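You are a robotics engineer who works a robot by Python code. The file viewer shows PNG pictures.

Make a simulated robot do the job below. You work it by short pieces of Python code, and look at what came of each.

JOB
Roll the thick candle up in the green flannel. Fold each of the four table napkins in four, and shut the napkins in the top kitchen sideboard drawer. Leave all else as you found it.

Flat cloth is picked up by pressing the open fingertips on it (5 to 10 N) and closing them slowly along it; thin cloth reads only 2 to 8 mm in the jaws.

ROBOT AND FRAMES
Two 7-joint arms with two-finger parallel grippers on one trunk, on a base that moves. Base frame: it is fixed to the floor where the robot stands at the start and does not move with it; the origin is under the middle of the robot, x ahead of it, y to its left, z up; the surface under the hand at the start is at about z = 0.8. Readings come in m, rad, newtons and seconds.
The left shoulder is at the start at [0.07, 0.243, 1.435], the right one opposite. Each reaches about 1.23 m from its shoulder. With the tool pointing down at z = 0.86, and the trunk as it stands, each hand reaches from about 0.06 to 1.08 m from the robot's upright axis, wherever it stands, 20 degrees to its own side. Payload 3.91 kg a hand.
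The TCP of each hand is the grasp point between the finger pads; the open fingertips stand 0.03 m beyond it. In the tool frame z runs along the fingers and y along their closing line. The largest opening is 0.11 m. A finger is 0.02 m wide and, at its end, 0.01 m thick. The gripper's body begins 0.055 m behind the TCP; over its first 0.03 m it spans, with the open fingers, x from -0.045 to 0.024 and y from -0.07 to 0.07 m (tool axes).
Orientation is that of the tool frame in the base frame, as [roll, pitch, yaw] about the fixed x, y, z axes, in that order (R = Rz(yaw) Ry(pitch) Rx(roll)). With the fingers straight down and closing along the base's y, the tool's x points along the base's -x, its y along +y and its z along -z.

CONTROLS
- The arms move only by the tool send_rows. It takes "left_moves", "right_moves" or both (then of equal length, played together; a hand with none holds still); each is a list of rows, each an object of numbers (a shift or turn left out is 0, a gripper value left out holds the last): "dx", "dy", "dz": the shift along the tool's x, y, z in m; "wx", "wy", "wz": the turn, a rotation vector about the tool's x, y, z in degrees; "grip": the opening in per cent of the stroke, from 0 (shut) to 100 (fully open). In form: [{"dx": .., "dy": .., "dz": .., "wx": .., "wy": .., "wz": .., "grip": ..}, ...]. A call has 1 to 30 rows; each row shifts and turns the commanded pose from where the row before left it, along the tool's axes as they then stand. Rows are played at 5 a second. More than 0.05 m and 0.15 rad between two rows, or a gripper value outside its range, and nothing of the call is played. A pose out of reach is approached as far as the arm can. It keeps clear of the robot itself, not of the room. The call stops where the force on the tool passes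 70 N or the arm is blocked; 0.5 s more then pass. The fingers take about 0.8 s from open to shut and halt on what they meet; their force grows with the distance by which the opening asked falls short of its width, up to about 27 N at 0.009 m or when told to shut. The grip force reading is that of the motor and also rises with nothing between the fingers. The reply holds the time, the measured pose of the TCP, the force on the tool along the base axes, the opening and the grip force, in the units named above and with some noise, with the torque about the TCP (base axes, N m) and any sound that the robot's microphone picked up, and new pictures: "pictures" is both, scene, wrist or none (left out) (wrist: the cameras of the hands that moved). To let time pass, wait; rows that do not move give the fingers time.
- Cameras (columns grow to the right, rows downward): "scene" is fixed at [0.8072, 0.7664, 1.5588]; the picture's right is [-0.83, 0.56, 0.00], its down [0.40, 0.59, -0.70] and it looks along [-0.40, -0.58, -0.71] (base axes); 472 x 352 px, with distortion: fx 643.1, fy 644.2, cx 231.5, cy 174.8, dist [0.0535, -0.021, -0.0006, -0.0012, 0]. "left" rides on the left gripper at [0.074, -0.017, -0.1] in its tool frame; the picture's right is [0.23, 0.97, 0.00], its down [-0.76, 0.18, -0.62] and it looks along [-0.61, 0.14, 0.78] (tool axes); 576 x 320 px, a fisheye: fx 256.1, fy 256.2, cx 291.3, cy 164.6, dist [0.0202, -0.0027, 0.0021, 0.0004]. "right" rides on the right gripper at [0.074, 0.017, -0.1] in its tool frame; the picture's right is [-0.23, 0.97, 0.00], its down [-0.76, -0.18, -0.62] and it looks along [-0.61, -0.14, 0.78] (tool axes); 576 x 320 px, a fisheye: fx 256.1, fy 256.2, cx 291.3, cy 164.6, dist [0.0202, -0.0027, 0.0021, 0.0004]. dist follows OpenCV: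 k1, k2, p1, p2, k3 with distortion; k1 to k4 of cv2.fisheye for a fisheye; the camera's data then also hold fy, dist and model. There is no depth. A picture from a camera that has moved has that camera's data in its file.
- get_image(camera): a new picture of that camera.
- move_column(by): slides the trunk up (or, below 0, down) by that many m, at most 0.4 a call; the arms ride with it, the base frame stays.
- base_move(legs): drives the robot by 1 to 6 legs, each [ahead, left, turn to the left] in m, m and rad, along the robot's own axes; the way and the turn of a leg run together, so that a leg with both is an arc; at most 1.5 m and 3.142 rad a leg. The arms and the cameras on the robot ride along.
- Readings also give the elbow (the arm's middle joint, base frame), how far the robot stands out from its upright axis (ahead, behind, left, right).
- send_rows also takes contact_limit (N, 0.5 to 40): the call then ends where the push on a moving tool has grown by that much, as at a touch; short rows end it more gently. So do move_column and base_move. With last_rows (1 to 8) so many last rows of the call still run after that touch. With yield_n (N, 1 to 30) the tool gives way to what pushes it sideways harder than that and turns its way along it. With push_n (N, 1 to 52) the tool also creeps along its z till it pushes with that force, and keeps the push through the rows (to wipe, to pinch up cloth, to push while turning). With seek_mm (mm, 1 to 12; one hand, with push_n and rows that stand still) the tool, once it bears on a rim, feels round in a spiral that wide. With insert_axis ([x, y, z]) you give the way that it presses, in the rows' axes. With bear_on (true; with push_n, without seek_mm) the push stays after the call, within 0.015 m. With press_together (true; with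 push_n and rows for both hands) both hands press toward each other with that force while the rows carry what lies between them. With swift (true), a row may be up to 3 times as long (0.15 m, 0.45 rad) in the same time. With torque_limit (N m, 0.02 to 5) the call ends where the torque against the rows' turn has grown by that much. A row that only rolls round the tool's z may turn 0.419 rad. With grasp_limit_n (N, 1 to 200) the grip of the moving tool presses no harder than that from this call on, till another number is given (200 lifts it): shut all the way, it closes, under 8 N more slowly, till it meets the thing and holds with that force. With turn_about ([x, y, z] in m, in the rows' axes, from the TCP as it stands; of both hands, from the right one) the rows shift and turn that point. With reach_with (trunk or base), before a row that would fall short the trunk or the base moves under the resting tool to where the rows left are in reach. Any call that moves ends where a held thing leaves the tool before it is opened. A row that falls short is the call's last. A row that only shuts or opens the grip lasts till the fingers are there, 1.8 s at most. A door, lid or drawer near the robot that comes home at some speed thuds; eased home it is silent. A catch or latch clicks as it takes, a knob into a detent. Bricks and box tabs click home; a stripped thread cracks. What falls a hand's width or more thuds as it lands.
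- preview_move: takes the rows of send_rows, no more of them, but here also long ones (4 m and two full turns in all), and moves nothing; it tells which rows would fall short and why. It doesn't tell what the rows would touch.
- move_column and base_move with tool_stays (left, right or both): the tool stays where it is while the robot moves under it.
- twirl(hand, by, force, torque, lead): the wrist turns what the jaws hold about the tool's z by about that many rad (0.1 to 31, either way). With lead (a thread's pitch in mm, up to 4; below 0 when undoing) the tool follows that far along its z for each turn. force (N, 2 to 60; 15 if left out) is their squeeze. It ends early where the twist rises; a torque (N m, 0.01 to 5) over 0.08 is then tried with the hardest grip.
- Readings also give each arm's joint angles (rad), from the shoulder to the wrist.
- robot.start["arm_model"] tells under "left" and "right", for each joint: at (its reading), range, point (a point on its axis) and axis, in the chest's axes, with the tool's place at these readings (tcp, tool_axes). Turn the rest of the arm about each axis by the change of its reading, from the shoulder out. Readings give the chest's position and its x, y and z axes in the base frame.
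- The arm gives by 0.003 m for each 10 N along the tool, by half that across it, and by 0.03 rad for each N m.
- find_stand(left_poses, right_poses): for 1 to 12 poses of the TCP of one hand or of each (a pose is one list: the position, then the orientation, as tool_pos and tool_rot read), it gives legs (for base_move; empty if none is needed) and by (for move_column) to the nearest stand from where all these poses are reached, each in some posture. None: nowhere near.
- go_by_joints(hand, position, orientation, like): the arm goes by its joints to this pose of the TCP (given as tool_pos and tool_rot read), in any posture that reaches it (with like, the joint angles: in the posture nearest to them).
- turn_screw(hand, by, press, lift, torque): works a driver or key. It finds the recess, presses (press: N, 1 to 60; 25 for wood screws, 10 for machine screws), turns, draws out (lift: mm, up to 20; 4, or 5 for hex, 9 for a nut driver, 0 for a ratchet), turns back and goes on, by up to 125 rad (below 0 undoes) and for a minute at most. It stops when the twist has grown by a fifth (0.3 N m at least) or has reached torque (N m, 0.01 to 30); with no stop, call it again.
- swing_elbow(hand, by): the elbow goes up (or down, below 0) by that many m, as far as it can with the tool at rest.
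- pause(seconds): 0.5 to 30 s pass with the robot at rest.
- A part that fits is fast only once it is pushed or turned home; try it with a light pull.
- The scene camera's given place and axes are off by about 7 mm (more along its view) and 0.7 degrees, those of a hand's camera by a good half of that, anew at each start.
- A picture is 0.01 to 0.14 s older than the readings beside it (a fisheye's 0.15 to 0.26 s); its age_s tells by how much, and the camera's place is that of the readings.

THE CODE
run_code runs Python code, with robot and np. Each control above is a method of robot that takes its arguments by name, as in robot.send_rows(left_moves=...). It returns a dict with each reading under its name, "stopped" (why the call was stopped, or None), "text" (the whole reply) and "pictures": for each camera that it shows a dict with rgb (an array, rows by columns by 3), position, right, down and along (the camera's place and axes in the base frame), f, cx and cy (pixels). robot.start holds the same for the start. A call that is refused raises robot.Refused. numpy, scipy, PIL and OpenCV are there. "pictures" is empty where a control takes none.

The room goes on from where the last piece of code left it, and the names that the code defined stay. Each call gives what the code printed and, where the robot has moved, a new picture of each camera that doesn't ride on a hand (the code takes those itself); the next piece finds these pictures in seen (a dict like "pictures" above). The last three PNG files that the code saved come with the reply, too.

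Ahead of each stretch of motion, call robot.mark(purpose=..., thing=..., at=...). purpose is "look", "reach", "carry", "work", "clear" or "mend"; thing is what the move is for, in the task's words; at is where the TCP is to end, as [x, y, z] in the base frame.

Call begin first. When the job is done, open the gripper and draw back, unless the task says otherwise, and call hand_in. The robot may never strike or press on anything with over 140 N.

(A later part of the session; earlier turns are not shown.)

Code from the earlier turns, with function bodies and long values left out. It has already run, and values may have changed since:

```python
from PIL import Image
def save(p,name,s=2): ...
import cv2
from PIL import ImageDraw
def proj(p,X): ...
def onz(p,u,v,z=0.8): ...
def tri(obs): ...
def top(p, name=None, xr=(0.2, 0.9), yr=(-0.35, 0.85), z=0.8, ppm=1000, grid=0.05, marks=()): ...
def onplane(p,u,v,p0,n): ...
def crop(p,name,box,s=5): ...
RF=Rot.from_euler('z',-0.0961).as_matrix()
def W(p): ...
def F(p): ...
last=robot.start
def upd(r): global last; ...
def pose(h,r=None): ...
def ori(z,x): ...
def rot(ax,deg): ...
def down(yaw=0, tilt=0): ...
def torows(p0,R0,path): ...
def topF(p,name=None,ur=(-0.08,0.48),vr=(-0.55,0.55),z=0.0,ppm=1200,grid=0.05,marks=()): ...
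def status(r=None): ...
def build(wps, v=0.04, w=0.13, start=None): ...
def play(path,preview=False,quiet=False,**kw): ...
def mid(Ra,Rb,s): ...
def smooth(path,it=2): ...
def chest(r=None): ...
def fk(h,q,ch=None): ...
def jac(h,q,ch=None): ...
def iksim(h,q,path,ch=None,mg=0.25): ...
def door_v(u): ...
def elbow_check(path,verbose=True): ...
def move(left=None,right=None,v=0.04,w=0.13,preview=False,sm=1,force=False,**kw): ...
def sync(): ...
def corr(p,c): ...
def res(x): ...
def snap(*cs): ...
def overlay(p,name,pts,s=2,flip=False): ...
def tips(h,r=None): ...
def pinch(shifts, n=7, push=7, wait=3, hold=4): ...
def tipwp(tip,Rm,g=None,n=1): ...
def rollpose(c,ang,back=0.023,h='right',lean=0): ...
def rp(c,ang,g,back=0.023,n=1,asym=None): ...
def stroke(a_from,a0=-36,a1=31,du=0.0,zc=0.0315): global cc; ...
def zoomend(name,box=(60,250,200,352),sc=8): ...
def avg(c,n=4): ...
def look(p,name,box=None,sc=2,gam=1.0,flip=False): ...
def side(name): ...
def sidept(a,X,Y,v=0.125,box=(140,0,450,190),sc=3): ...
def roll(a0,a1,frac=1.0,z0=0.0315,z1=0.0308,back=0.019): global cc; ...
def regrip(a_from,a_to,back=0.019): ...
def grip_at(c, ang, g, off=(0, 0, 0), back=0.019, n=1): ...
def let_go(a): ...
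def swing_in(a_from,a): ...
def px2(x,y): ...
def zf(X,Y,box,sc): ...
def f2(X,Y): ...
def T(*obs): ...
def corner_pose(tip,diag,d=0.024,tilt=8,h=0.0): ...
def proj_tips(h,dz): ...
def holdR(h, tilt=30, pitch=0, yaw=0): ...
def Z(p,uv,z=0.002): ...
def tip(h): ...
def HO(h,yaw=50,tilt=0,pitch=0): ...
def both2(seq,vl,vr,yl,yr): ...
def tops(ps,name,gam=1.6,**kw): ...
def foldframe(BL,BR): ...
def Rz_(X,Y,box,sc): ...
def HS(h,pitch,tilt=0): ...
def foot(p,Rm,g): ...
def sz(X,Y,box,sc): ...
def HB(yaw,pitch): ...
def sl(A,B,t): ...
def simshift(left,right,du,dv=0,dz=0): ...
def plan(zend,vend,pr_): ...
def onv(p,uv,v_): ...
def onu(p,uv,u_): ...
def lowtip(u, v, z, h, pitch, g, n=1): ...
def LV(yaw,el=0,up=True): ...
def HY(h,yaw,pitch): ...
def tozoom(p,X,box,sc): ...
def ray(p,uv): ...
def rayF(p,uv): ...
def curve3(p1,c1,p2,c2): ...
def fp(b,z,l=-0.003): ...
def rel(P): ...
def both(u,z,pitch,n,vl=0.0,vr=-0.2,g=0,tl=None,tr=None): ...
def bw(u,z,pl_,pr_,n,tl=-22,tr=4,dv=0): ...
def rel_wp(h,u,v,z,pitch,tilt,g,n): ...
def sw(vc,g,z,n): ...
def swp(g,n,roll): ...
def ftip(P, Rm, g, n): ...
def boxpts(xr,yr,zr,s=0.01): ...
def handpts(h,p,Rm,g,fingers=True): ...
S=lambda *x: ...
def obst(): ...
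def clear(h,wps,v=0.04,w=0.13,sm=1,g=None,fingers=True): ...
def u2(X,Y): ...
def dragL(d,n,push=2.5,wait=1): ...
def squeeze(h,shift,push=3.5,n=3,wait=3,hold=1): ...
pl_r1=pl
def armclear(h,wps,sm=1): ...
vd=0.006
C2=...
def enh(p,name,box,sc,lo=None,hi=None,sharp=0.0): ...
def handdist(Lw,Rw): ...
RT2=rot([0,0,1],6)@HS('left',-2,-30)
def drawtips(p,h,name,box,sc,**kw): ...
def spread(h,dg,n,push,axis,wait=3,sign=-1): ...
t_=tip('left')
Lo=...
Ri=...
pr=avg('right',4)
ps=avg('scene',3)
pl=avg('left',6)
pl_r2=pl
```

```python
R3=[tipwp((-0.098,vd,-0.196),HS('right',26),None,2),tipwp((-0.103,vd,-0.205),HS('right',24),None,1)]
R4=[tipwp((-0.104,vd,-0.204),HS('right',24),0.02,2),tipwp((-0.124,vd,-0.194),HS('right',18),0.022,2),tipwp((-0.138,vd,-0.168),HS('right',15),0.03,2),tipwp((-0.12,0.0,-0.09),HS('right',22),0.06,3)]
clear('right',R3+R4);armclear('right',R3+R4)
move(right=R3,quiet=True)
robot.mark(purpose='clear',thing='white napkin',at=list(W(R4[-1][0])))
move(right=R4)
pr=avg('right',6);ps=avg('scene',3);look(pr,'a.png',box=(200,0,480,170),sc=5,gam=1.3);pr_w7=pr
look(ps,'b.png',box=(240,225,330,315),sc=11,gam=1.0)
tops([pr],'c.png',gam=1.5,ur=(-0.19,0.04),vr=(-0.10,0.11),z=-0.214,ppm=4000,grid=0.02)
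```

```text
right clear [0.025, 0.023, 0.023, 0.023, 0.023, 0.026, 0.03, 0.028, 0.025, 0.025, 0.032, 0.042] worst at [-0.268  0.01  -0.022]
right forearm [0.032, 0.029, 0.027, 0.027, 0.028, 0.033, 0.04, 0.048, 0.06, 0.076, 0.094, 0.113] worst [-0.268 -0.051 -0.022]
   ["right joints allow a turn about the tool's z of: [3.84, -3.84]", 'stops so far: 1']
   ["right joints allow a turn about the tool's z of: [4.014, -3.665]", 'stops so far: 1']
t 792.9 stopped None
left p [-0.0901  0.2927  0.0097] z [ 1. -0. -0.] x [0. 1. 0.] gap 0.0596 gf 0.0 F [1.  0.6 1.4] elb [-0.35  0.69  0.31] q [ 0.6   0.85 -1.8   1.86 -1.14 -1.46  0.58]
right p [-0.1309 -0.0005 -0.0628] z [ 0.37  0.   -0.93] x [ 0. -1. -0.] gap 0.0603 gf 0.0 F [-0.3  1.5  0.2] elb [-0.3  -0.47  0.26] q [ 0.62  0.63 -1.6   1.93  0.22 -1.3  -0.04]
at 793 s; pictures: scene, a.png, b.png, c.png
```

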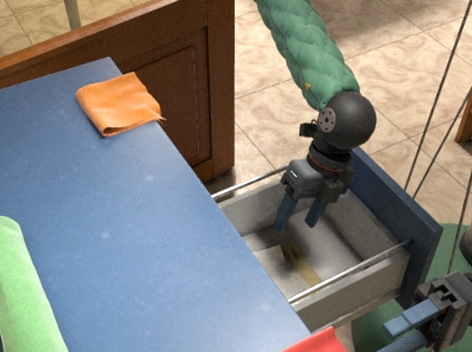

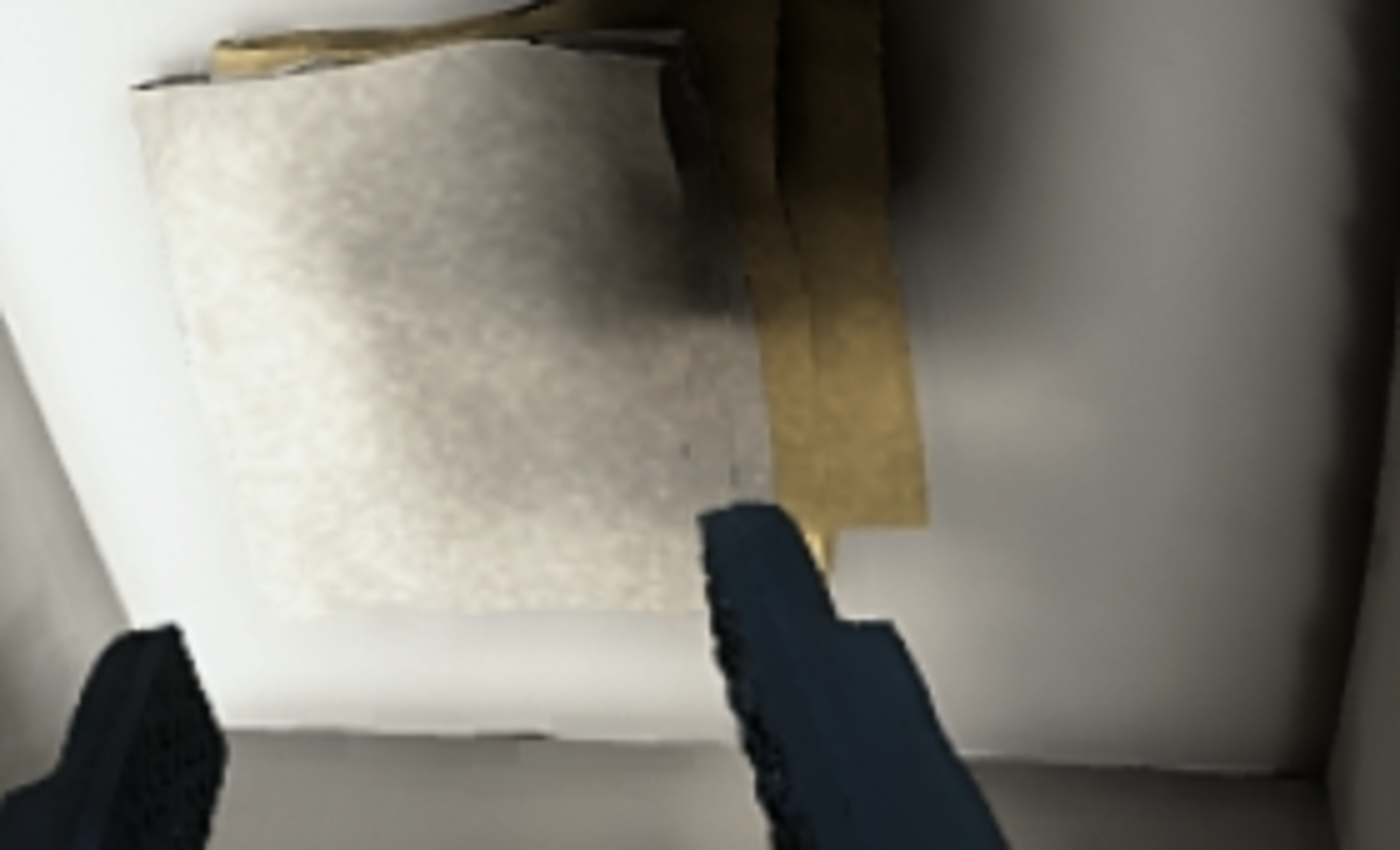

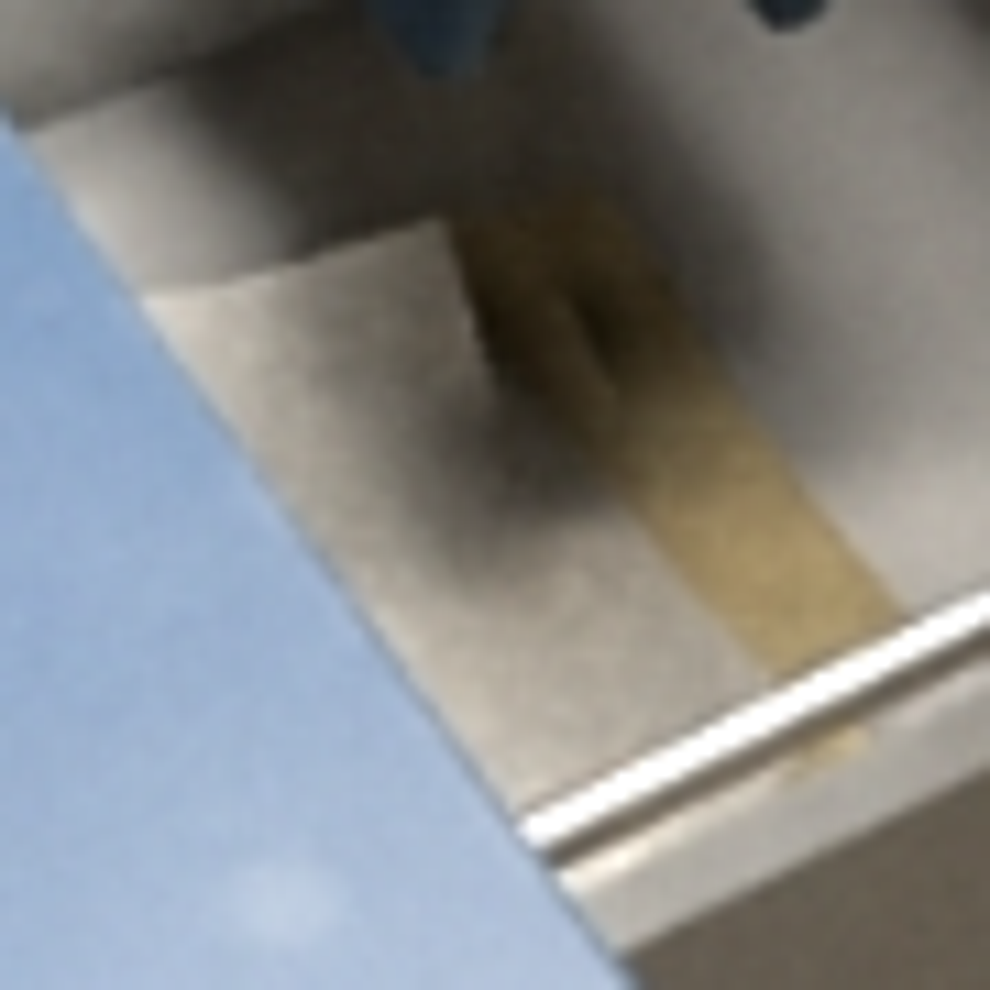

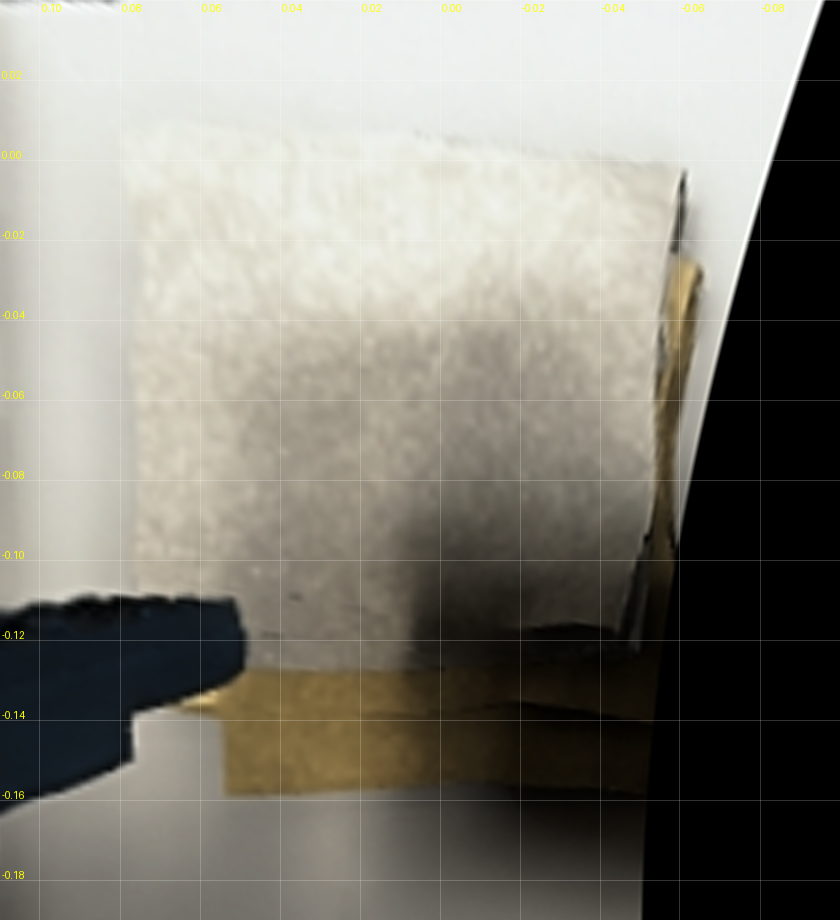

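```python
b_=(200,0,400,190)
for n_,a,b in [('low corner',(455,180),(545,195)),('crest',(505,505),(578,497)),('fold end low',(310,945),(365,930)),('fold end top',(392,945),(452,930)),('top corner',(745,12),(690,58))]:
    print(n_,end=' ');T((pl_r1,sz(*a,b_,6)),(pl_r2,sz(*b,b_,6)))
print(F(pl_r1['position']),F(pl_r2['position']))
enh(pl_r2,'a.png',(250,0,330,165),8,lo=0,hi=200,sharp=0.8)
enh(pl_r1,'b.png',(240,0,335,165),8,lo=20,hi=255,sharp=0.8)
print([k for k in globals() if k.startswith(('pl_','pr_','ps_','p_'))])
```

```text
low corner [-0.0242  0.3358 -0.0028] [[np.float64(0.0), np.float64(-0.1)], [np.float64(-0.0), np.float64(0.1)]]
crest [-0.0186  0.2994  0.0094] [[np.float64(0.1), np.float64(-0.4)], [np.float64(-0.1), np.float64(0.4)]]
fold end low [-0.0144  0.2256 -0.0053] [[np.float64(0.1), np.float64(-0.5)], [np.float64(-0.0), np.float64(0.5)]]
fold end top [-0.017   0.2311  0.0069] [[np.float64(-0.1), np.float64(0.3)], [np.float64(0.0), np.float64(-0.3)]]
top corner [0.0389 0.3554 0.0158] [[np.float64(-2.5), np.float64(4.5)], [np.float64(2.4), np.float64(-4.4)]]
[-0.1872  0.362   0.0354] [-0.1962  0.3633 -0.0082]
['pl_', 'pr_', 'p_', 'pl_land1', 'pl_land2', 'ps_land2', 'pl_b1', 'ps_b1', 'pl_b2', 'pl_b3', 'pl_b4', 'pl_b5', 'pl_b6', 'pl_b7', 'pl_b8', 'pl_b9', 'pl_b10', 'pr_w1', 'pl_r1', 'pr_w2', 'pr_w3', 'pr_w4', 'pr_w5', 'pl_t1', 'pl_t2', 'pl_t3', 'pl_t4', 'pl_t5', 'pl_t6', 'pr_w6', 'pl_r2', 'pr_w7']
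at 793 s; pictures: a.png, b.png
```

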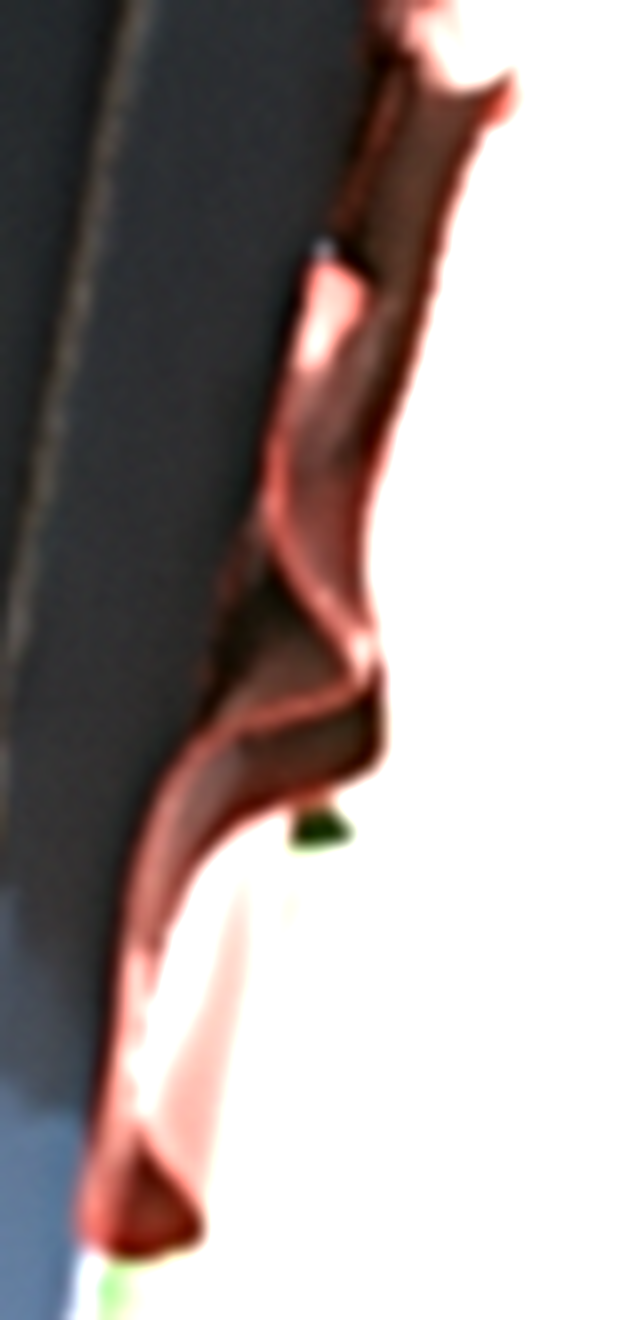

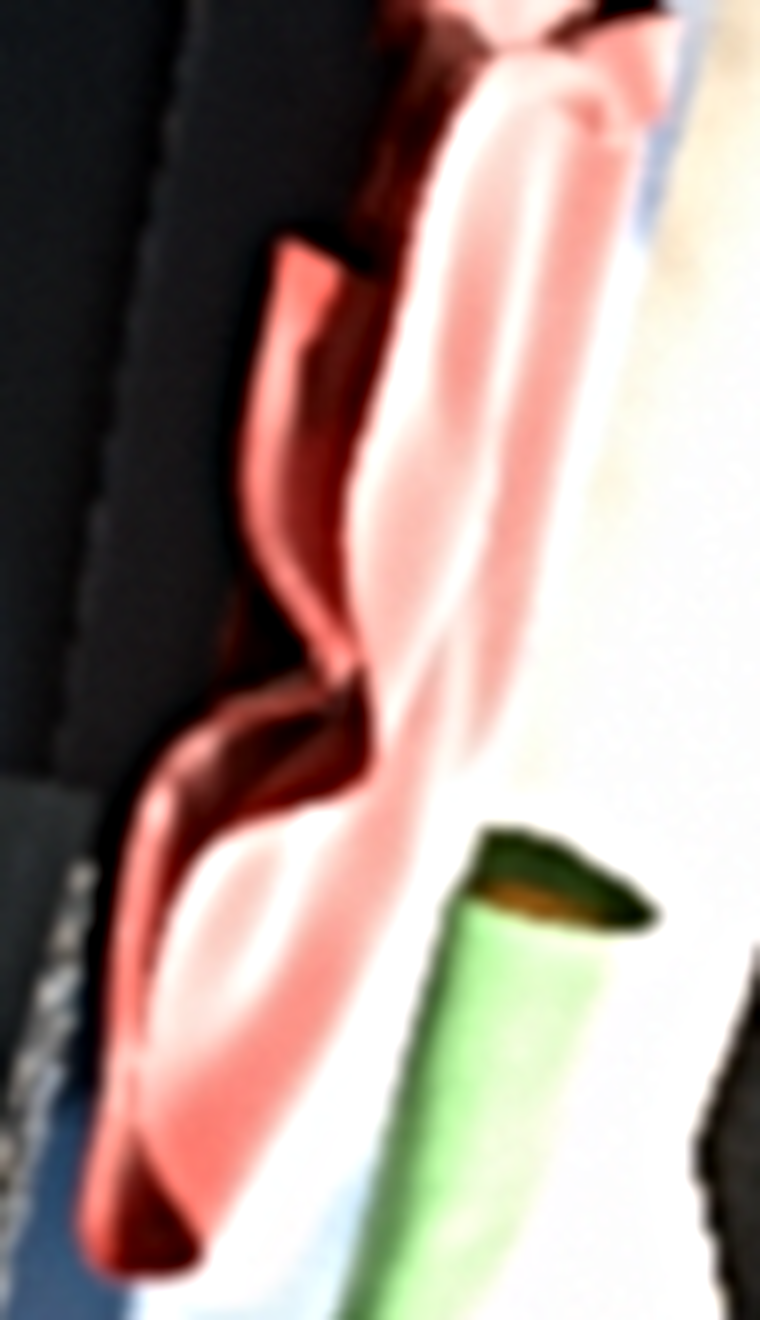

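```python
pl=avg('left',24);pl_r2=pl
def lg(p,name,box,sc,gam=0.5,hi=255,sharp=0.8):
    im=p['rgb'].astype(np.float32)[box[1]:box[3],box[0]:box[2]]
    im=np.clip(im/hi,0,1)**gam*255
    im=cv2.resize(im,None,fx=sc,fy=sc,interpolation=cv2.INTER_CUBIC)
    if sharp: im=im+sharp*(im-cv2.GaussianBlur(im,(0,0),sc*2.0))
    Image.fromarray(np.clip(im,0,255).astype(np.uint8)).save(name)
lg(pl,'a.png',(255,0,325,85),14,gam=0.8,hi=130)
lg(pl,'b.png',(245,75,315,165),13,gam=0.8,hi=160)
ps=avg('scene',8);look(ps,'c.png',box=(270,310,360,352),sc=12,gam=0.9)
```

```text
at 793 s; pictures: a.png, b.png, c.png
```

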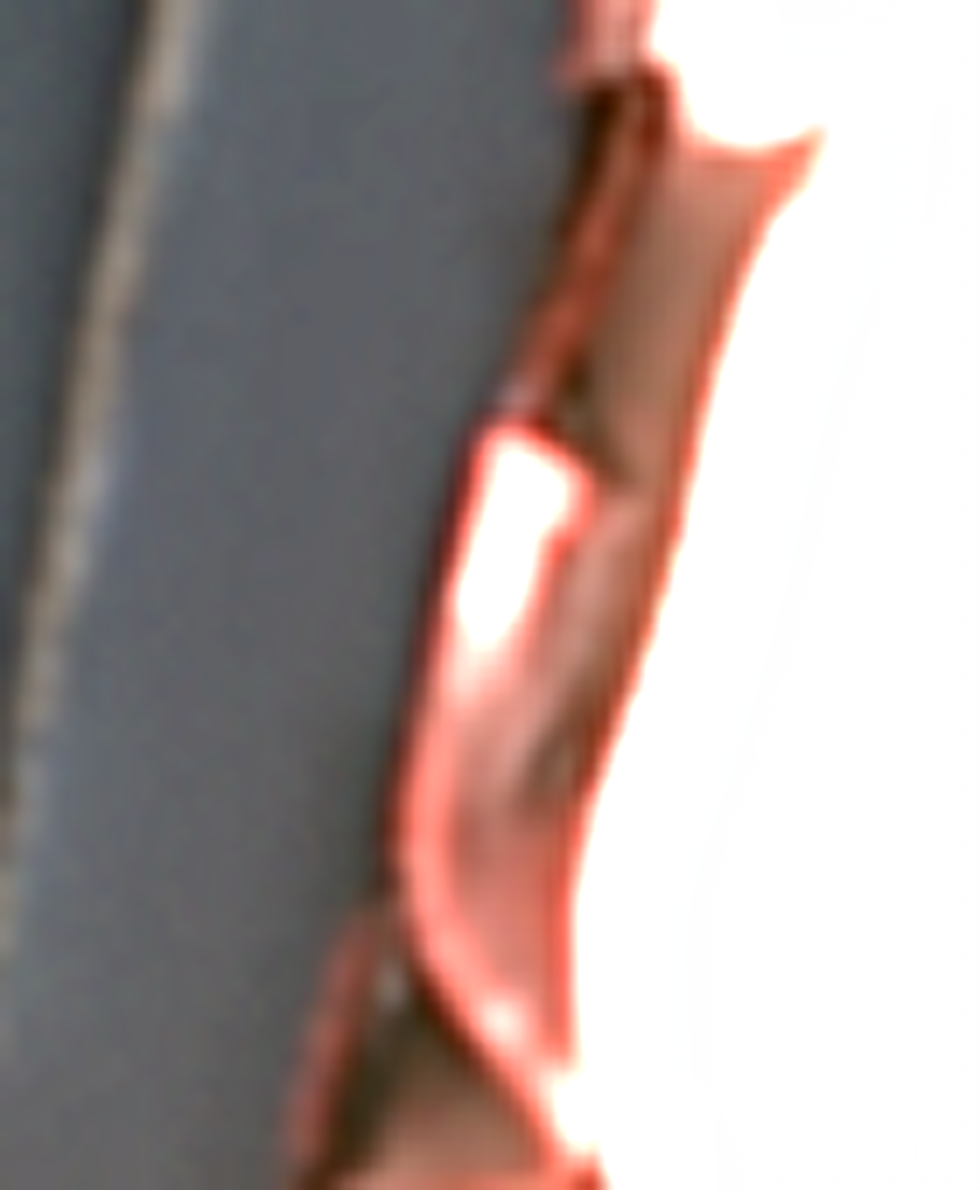

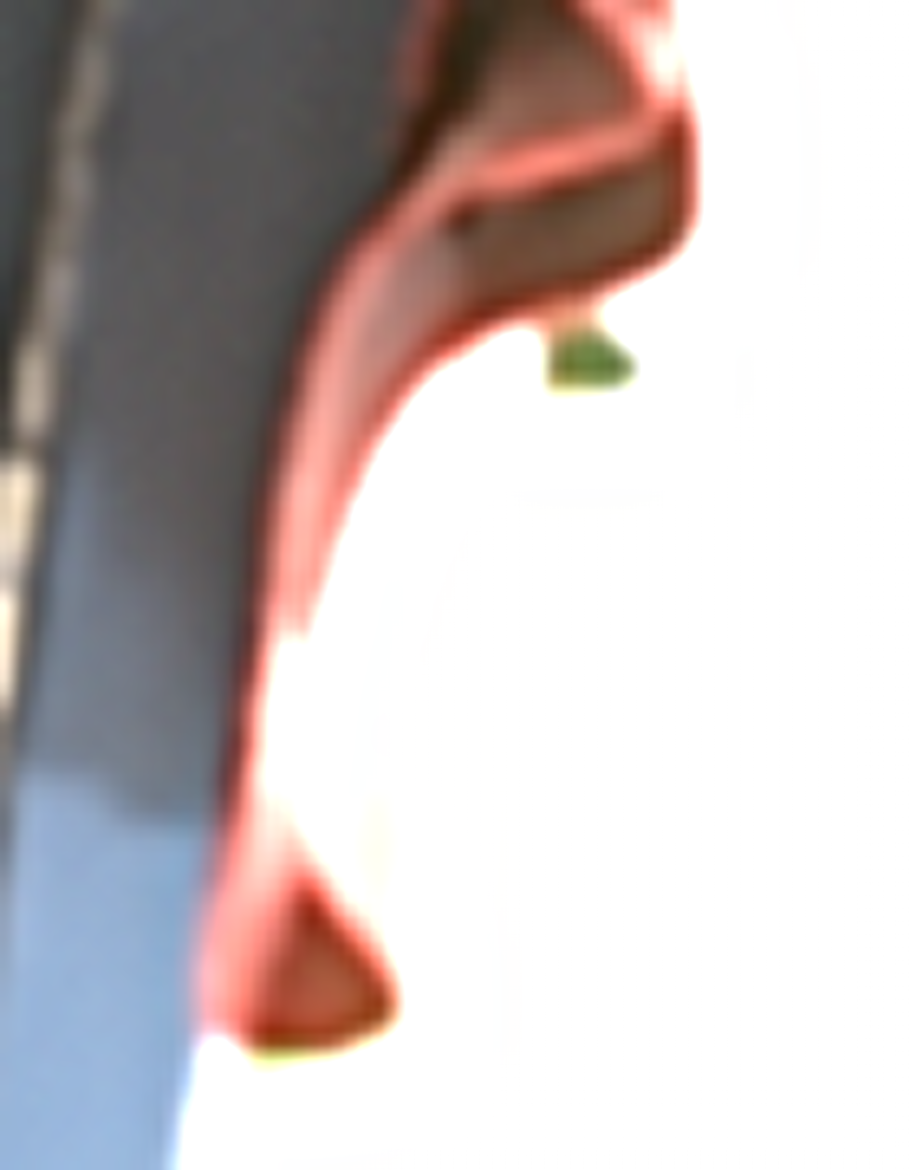

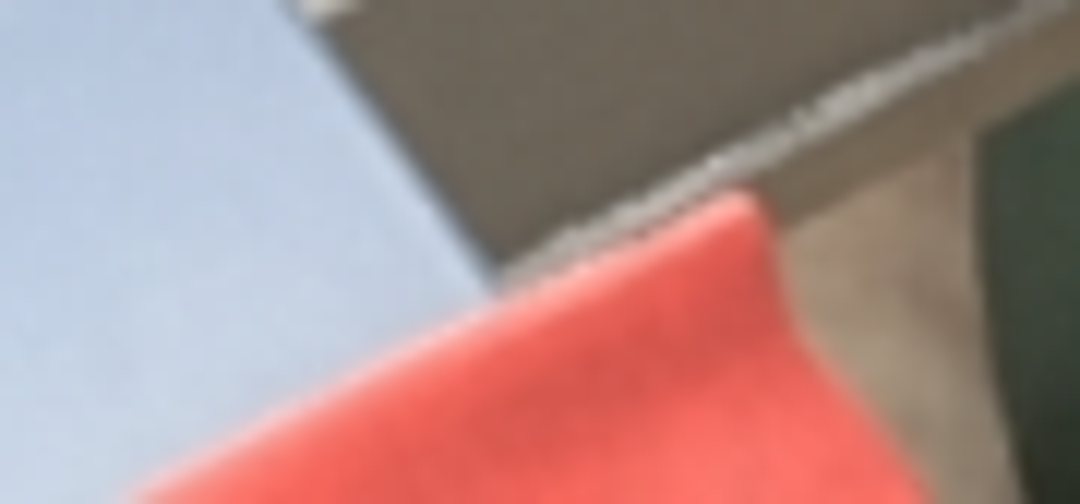

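```python
b1=(240,0,335,165);b2=(255,0,325,85)
lg(pl_r1,'a.png',(255,0,335,100),12,gam=0.8,hi=160)
for xy in [(375,12),(385,100),(350,215),(225,640)]:
    print(xy,Z(pl_r1,sz(*xy,b1,8),0.0).round(4),Z(pl_r1,sz(*xy,b1,8),-0.002).round(4))
T((pl_r1,sz(375,15,b1,8)),(pl_r2,sz(565,72,b2,14)))
# draw the plate's top front edge and lines 1, 2 cm before it
I=Image.open('a.png');D=ImageDraw.Draw(I)
for du,c in((0,(0,255,0)),(-0.01,(255,255,0)),(-0.02,(0,255,255))):
    pts=[proj(pl_r1,W((0.003+du,v_,0.0))) for v_ in np.linspace(0.22,0.38,17)]
    for q in pts: x,y=(q[0]-255+.5)*12,(q[1]+.5)*12;D.ellipse([x-2,y-2,x+2,y+2],fill=c)
I.save('a.png')
```

```text
(375, 12) [-0.024   0.3552  0.    ] [-0.0148  0.3548 -0.002 ]
(385, 100) [-0.0126  0.3476  0.    ] [-0.0027  0.3468 -0.002 ]
(350, 215) [-0.016   0.3377  0.    ] [-0.0063  0.3364 -0.002 ]
(225, 640) [-0.0293  0.3029  0.    ] [-0.0204  0.2996 -0.002 ]
[-0.0052  0.3533 -0.0041] [[np.float64(-0.3), np.float64(1.1)], [np.float64(0.3), np.float64(-1.1)]]
at 793 s; pictures: a.png
```

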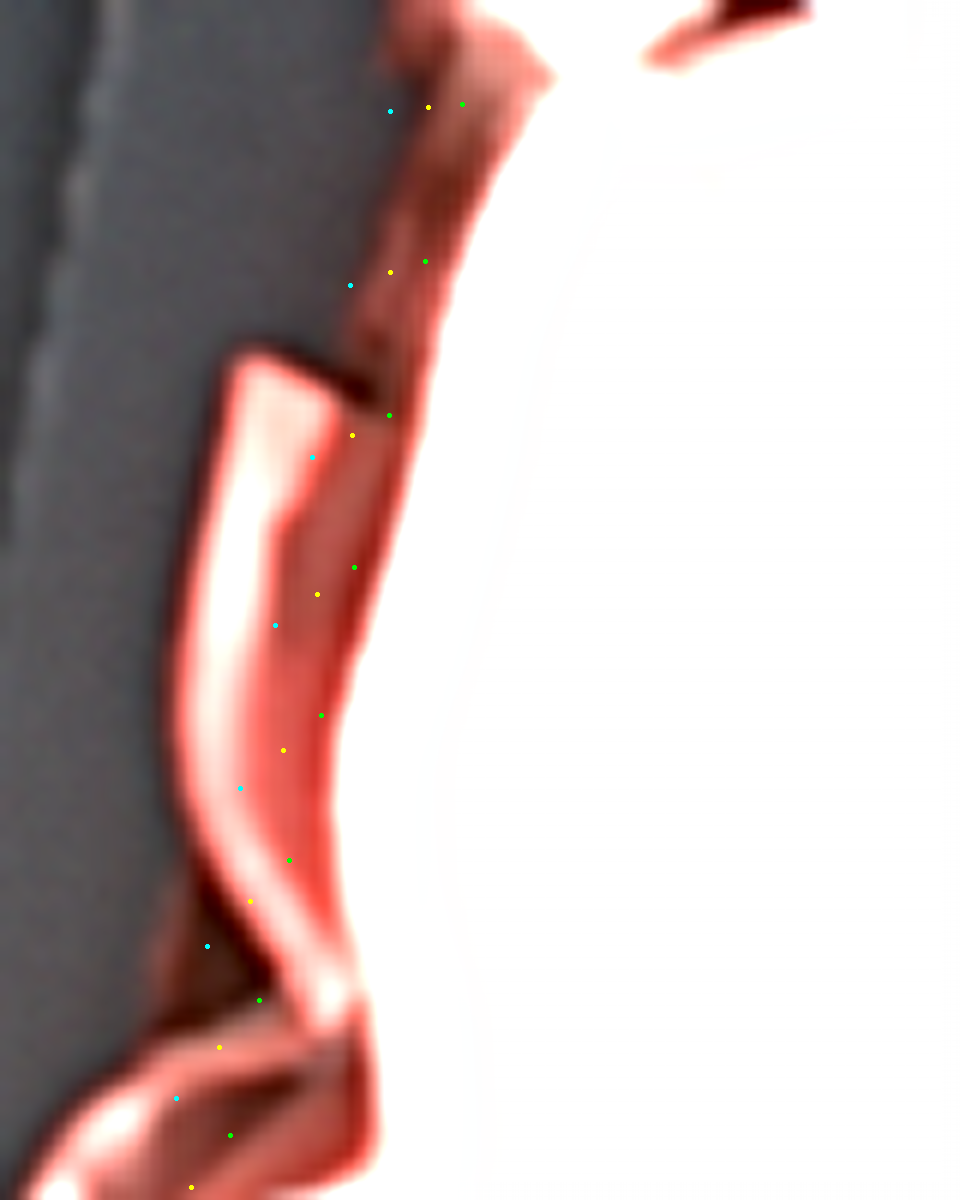

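```python
b1=(255,0,335,100)
T((pl_r1,sz(152,985,b1,12)),(pl_r2,sz(297,1105,b2,14)))
T((pl_r1,sz(175,915,b1,12)),(pl_r2,sz(325,1000,b2,14)))
T((pl_r1,sz(380,220,b1,12)),(pl_r2,sz(555,260,b2,14)))
T((pl_r1,sz(350,310,b1,12)),(pl_r2,sz(522,350,b2,14)))
T((pl_r1,sz(390,65,b1,12)),(pl_r2,sz(565,72,b2,14)))
print('L1');T((pl_r1,sz(335,800,b1,12)),(pl_r2,sz(570,900,b2,14)));T((pl_r1,sz(425,400,b1,12)),(pl_r2,sz(705,430,b2,14)));T((pl_r1,sz(560,78,b1,12)),(pl_r2,sz(820,135,b2,14)))
```

```text
[-0.0046  0.2928 -0.0056] [[np.float64(0.2), np.float64(-1.1)], [np.float64(-0.1), np.float64(1.0)]]
[-0.0041  0.2984 -0.0052] [[np.float64(0.3), np.float64(-1.9)], [np.float64(-0.2), np.float64(1.9)]]
[-0.002   0.3424 -0.0022] [[np.float64(0.0), np.float64(-0.1)], [np.float64(-0.0), np.float64(0.1)]]
[-0.0019  0.337  -0.0028] [[np.float64(0.1), np.float64(-0.5)], [np.float64(-0.1), np.float64(0.5)]]
[-0.0009  0.3519 -0.004 ] [[np.float64(0.1), np.float64(-0.5)], [np.float64(-0.1), np.float64(0.5)]]
L1
[-0.0167  0.3114  0.0055] [[np.float64(0.2), np.float64(-0.9)], [np.float64(-0.1), np.float64(0.9)]]
[-0.0206  0.3366  0.006 ] [[np.float64(0.4), np.float64(-2.0)], [np.float64(-0.3), np.float64(1.9)]]
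[-0.0151  0.3533  0.0081] [[np.float64(-0.2), np.float64(0.7)], [np.float64(0.2), np.float64(-0.6)]]
at 793 s; pictures: none, as the robot has not moved
```

```python
vr_=0.29
La=[lowtip(-0.025,vr_,-0.026,'left',72,0.062,3),lowtip(0.002,vr_,-0.028,'left',61,0.058,3),lowtip(0.008,vr_,-0.031,'left',60,0.047,3)]
Ru=[tipwp((-0.11,-0.01,-0.03),HS('right',28),0.06,3),tipwp((-0.095,-0.04,0.03),HS('right',38),0.06,3)]
armclear('right',Ru);move(left=La,right=Ru,preview=True)
for w in La: 
    print(np.round([w[0]+w[1]@np.array([0,s*w[2]/2,0.03]) for s in(-1,1)],4).tolist())
```

```text
right forearm [0.127, 0.141, 0.154, 0.167, 0.178, 0.189] worst [-0.268 -0.061 -0.022]
   left elbow clearance 0.15 at [-0.32  0.7   0.36] end [-0.31  0.69  0.36] minz 0.33 q_end [ 0.77  0.88 -1.75  1.9  -0.46 -1.11  0.34] least margin j4 0.59
   right elbow clearance 0.24 at [-0.3  -0.53  0.3 ] end [-0.3  -0.53  0.3 ] minz 0.27 q_end [ 0.67  0.75 -1.59  2.14 -0.   -1.4   0.01] least margin j4 0.37
9 rows: every row is in reach
[[-0.025, 0.29, -0.026], [-0.0058, 0.29, 0.033]]
[[0.002, 0.29, -0.028], [0.0301, 0.29, 0.0227]]
[[0.008, 0.29, -0.031], [0.0315, 0.29, 0.0097]]
at 793 s; pictures: scene
```

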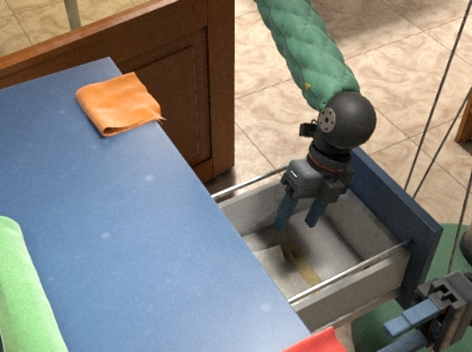

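```python
robot.mark(purpose='reach',thing='red napkin',at=list(W(La[-1][0])))
move(left=La,right=Ru,quiet=True)
def pushdrag(h,d,n,push,axis=(0,0,-1),wait=4):
    p,Rm=pose(h);dd=Rm.T@np.array(d,float)/max(n,1)
    rows=[dict(dx=0.) for _ in range(wait)]+[dict(dx=float(dd[0]),dy=float(dd[1]),dz=float(dd[2])) for _ in range(n)]
    r=upd(robot.send_rows(**{h+'_moves':rows},push_n=push,insert_axis=list(map(float,Rm.T@np.array(axis,float)))));sync();status();return r
status()
pl=avg('left',4);pl_r3=pl;lg(pl,'a.png',(220,0,380,190),6,gam=0.8,hi=220)
```

```text
["left joints allow a turn about the tool's z of: [3.84, -4.538]", "right joints allow a turn about the tool's z of: [4.189, -3.84]", 'stops so far: 1']
t 795.1 stopped None
left p [-0.006   0.2893  0.0041] z [ 0.87  0.   -0.5 ] x [-0.  1.  0.] gap 0.0473 gf 0.1 F [0.4 0.2 0.9] elb [-0.31  0.7   0.36] q [ 0.76  0.88 -1.74  1.92 -0.47 -1.13  0.33]
right p [-0.1137 -0.0404  0.0537] z [ 0.61  0.   -0.79] x [-0. -1. -0.] gap 0.0603 gf 0.0 F [-0.   1.1  0.1] elb [-0.3  -0.53  0.31] q [ 0.66  0.76 -1.59  2.16 -0.02 -1.4   0.02]
at 795 s; pictures: scene, a.png
```

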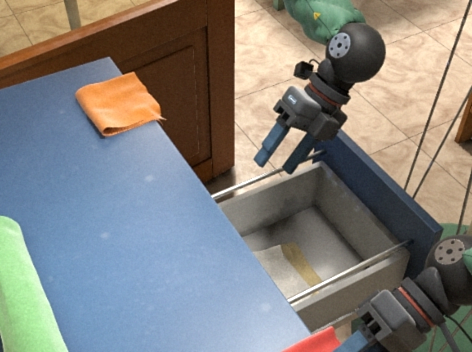

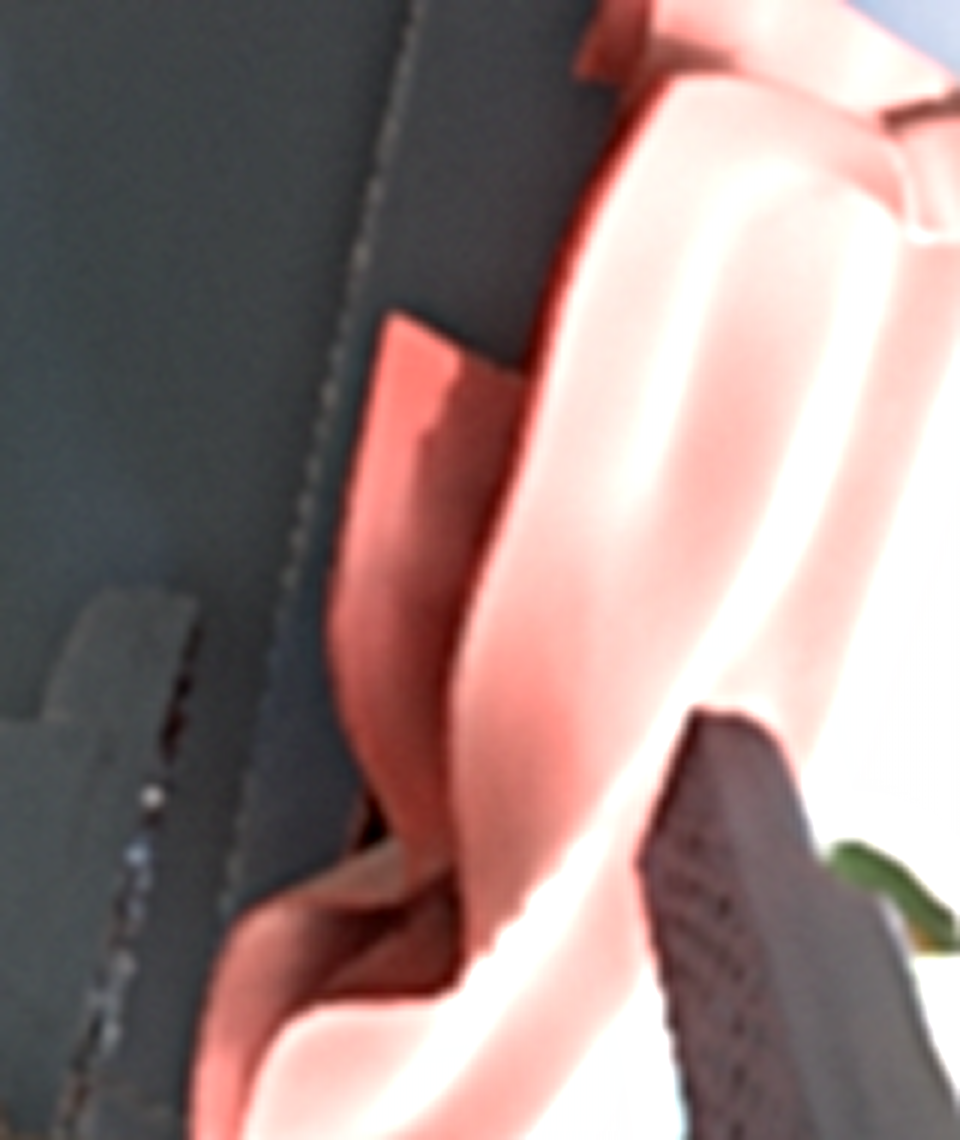

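```python
pl=avg('left',10);pl_r3=pl
look(pl,'a.png',box=(240,0,480,230),sc=5,gam=2.6)
look(pl,'b.png',box=(300,0,440,90),sc=10,gam=3.0)
```

```text
at 795 s; pictures: a.png, b.png
```

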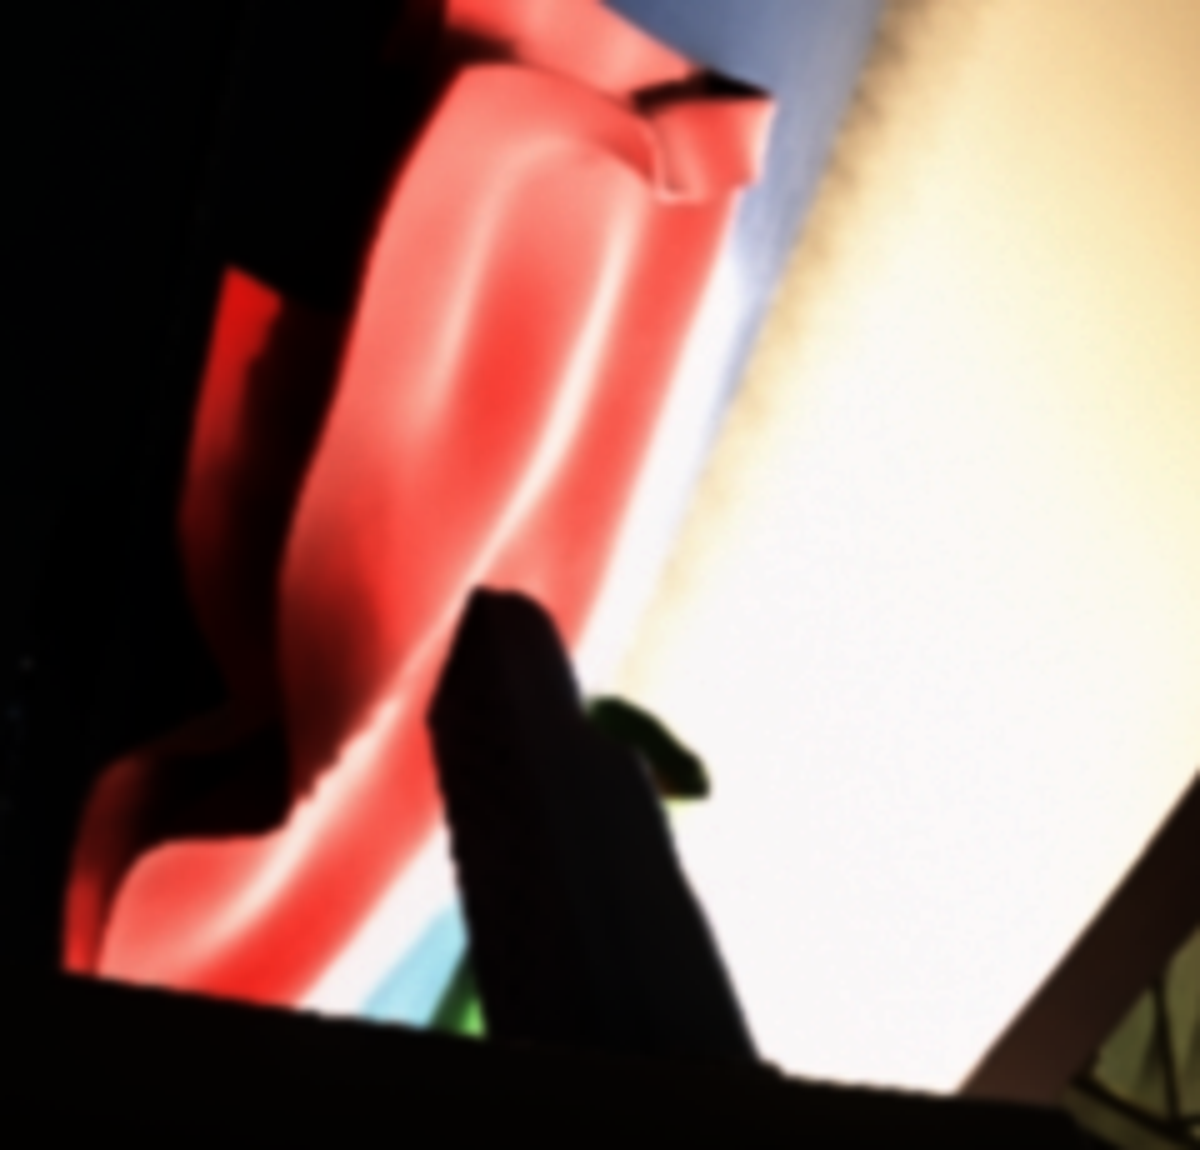

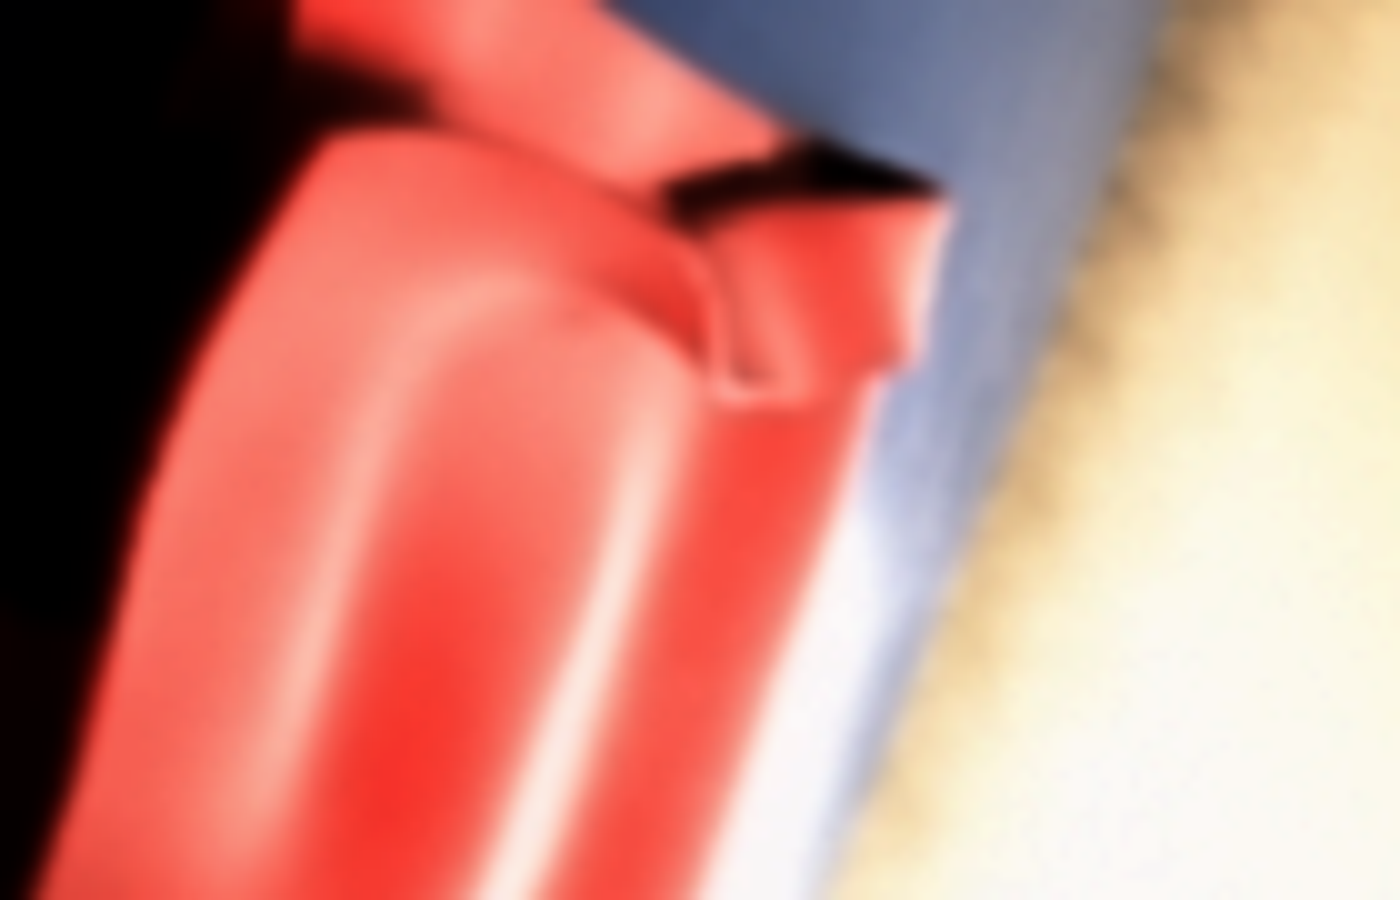

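```python
r=pushdrag('left',(-0.0135,0,0),4,3.5,wait=5)
print(np.round(tips('left'),4))
pl=avg('left',4);pl_r4=pl;lg(pl,'a.png',(220,0,380,190),6,gam=0.9,hi=240)
```

```text
t 797.2 stopped None
left p [-0.0196  0.289   0.0001] z [ 0.87  0.   -0.5 ] x [-0.  1.  0.] gap 0.0473 gf 0.0 F [0.6 0.1 0.7] elb [-0.32  0.7   0.36] q [ 0.74  0.88 -1.74  1.93 -0.49 -1.14  0.34]
right p [-0.1139 -0.0402  0.0537] z [ 0.61  0.   -0.79] x [-0. -1. -0.] gap 0.0603 gf 0.1 F [0.  1.  0.2] elb [-0.3  -0.53  0.31] q [ 0.66  0.76 -1.59  2.16 -0.02 -1.4   0.02]
[[-0.0054  0.279  -0.0354]
 [-0.0104  0.279  -0.044 ]
 [-0.0054  0.299  -0.0354]
 [-0.0104  0.299  -0.044 ]
 [ 0.0182  0.279   0.0056]
 [ 0.0232  0.279   0.0143]
 [ 0.0182  0.299   0.0056]
 [ 0.0232  0.299   0.0143]]
at 797 s; pictures: scene, a.png
```

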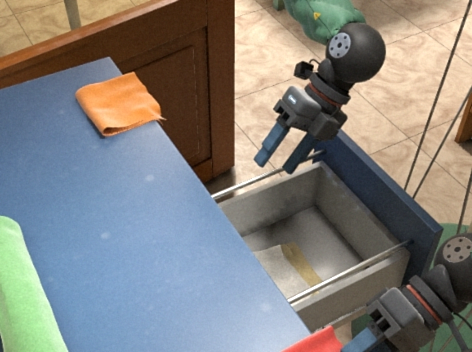

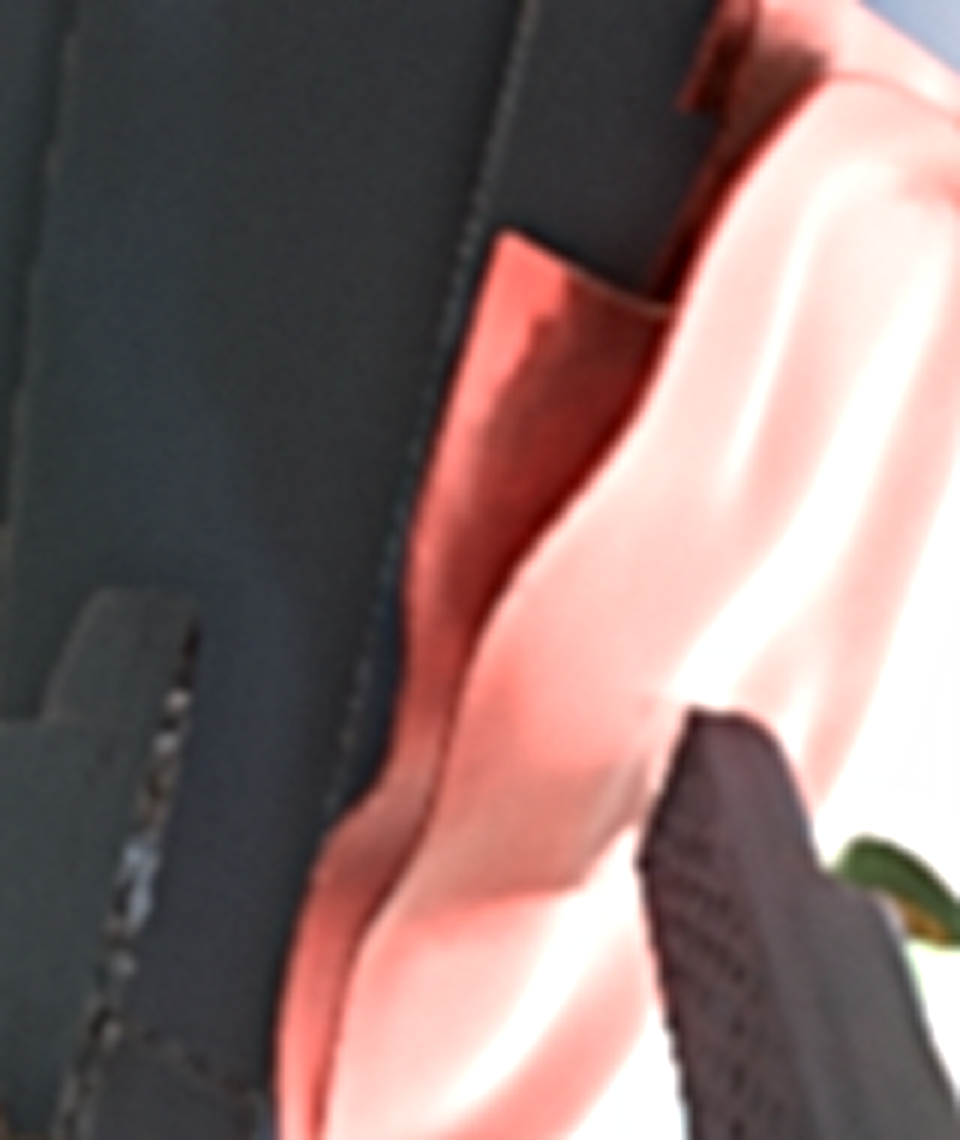

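```python
p_,Rm_=pose('left')
move(left=[(p_+[0.001,0,-0.007],Rm_,None,4)],sm=0,contact_limit=2.5,quiet=True);print(np.round(tips('left')[4],4),RF.T@np.array(last['left_wrist_force']))
r=pushdrag('left',(-0.0125,0,0),4,4.0,wait=2)
print(np.round(tips('left'),4))
pl=avg('left',4);pl_r5=pl;lg(pl,'a.png',(220,0,380,190),6,gam=0.9,hi=240)
```

```text
off left [-0.0001 -0.0001  0.0038] 0.002
STOPPED stopped in row 4 (left hand): the force on the tool changed by as much as was asked; the commanded pose now lies on the row's line, as far along as the tool got
   ["left joints allow a turn about the tool's z of: [3.84, -4.538]", 'stops so far: 1', "stopped in row 4 (left hand): the force on the tool changed by as much as was asked; the commanded pose now lies on the row's line, as far along as the tool got"]
[0.0192 0.2789 0.0026] [0.0516 0.5073 1.9   ]
t 800.1 stopped None
left p [-0.0315  0.2889 -0.0037] z [ 0.87  0.   -0.5 ] x [-0.  1.  0.] gap 0.048 gf 1.4 F [1.1 0.4 3.5] elb [-0.32  0.7   0.35] q [ 0.72  0.89 -1.74  1.94 -0.51 -1.15  0.34]
right p [-0.114  -0.0403  0.0536] z [ 0.61  0.   -0.79] x [-0. -1. -0.] gap 0.0603 gf 0.0 F [0.1 0.9 0.1] elb [-0.3  -0.53  0.31] q [ 0.66  0.76 -1.59  2.16 -0.02 -1.4   0.02]
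[[-0.0173  0.2789 -0.0394]
 [-0.0223  0.2789 -0.0481]
 [-0.0174  0.2989 -0.0394]
 [-0.0224  0.2989 -0.0481]
 [ 0.0065  0.279   0.0022]
 [ 0.0115  0.279   0.0109]
 [ 0.0065  0.299   0.0022]
 [ 0.0114  0.299   0.0109]]
at 800 s; pictures: scene, a.png
```

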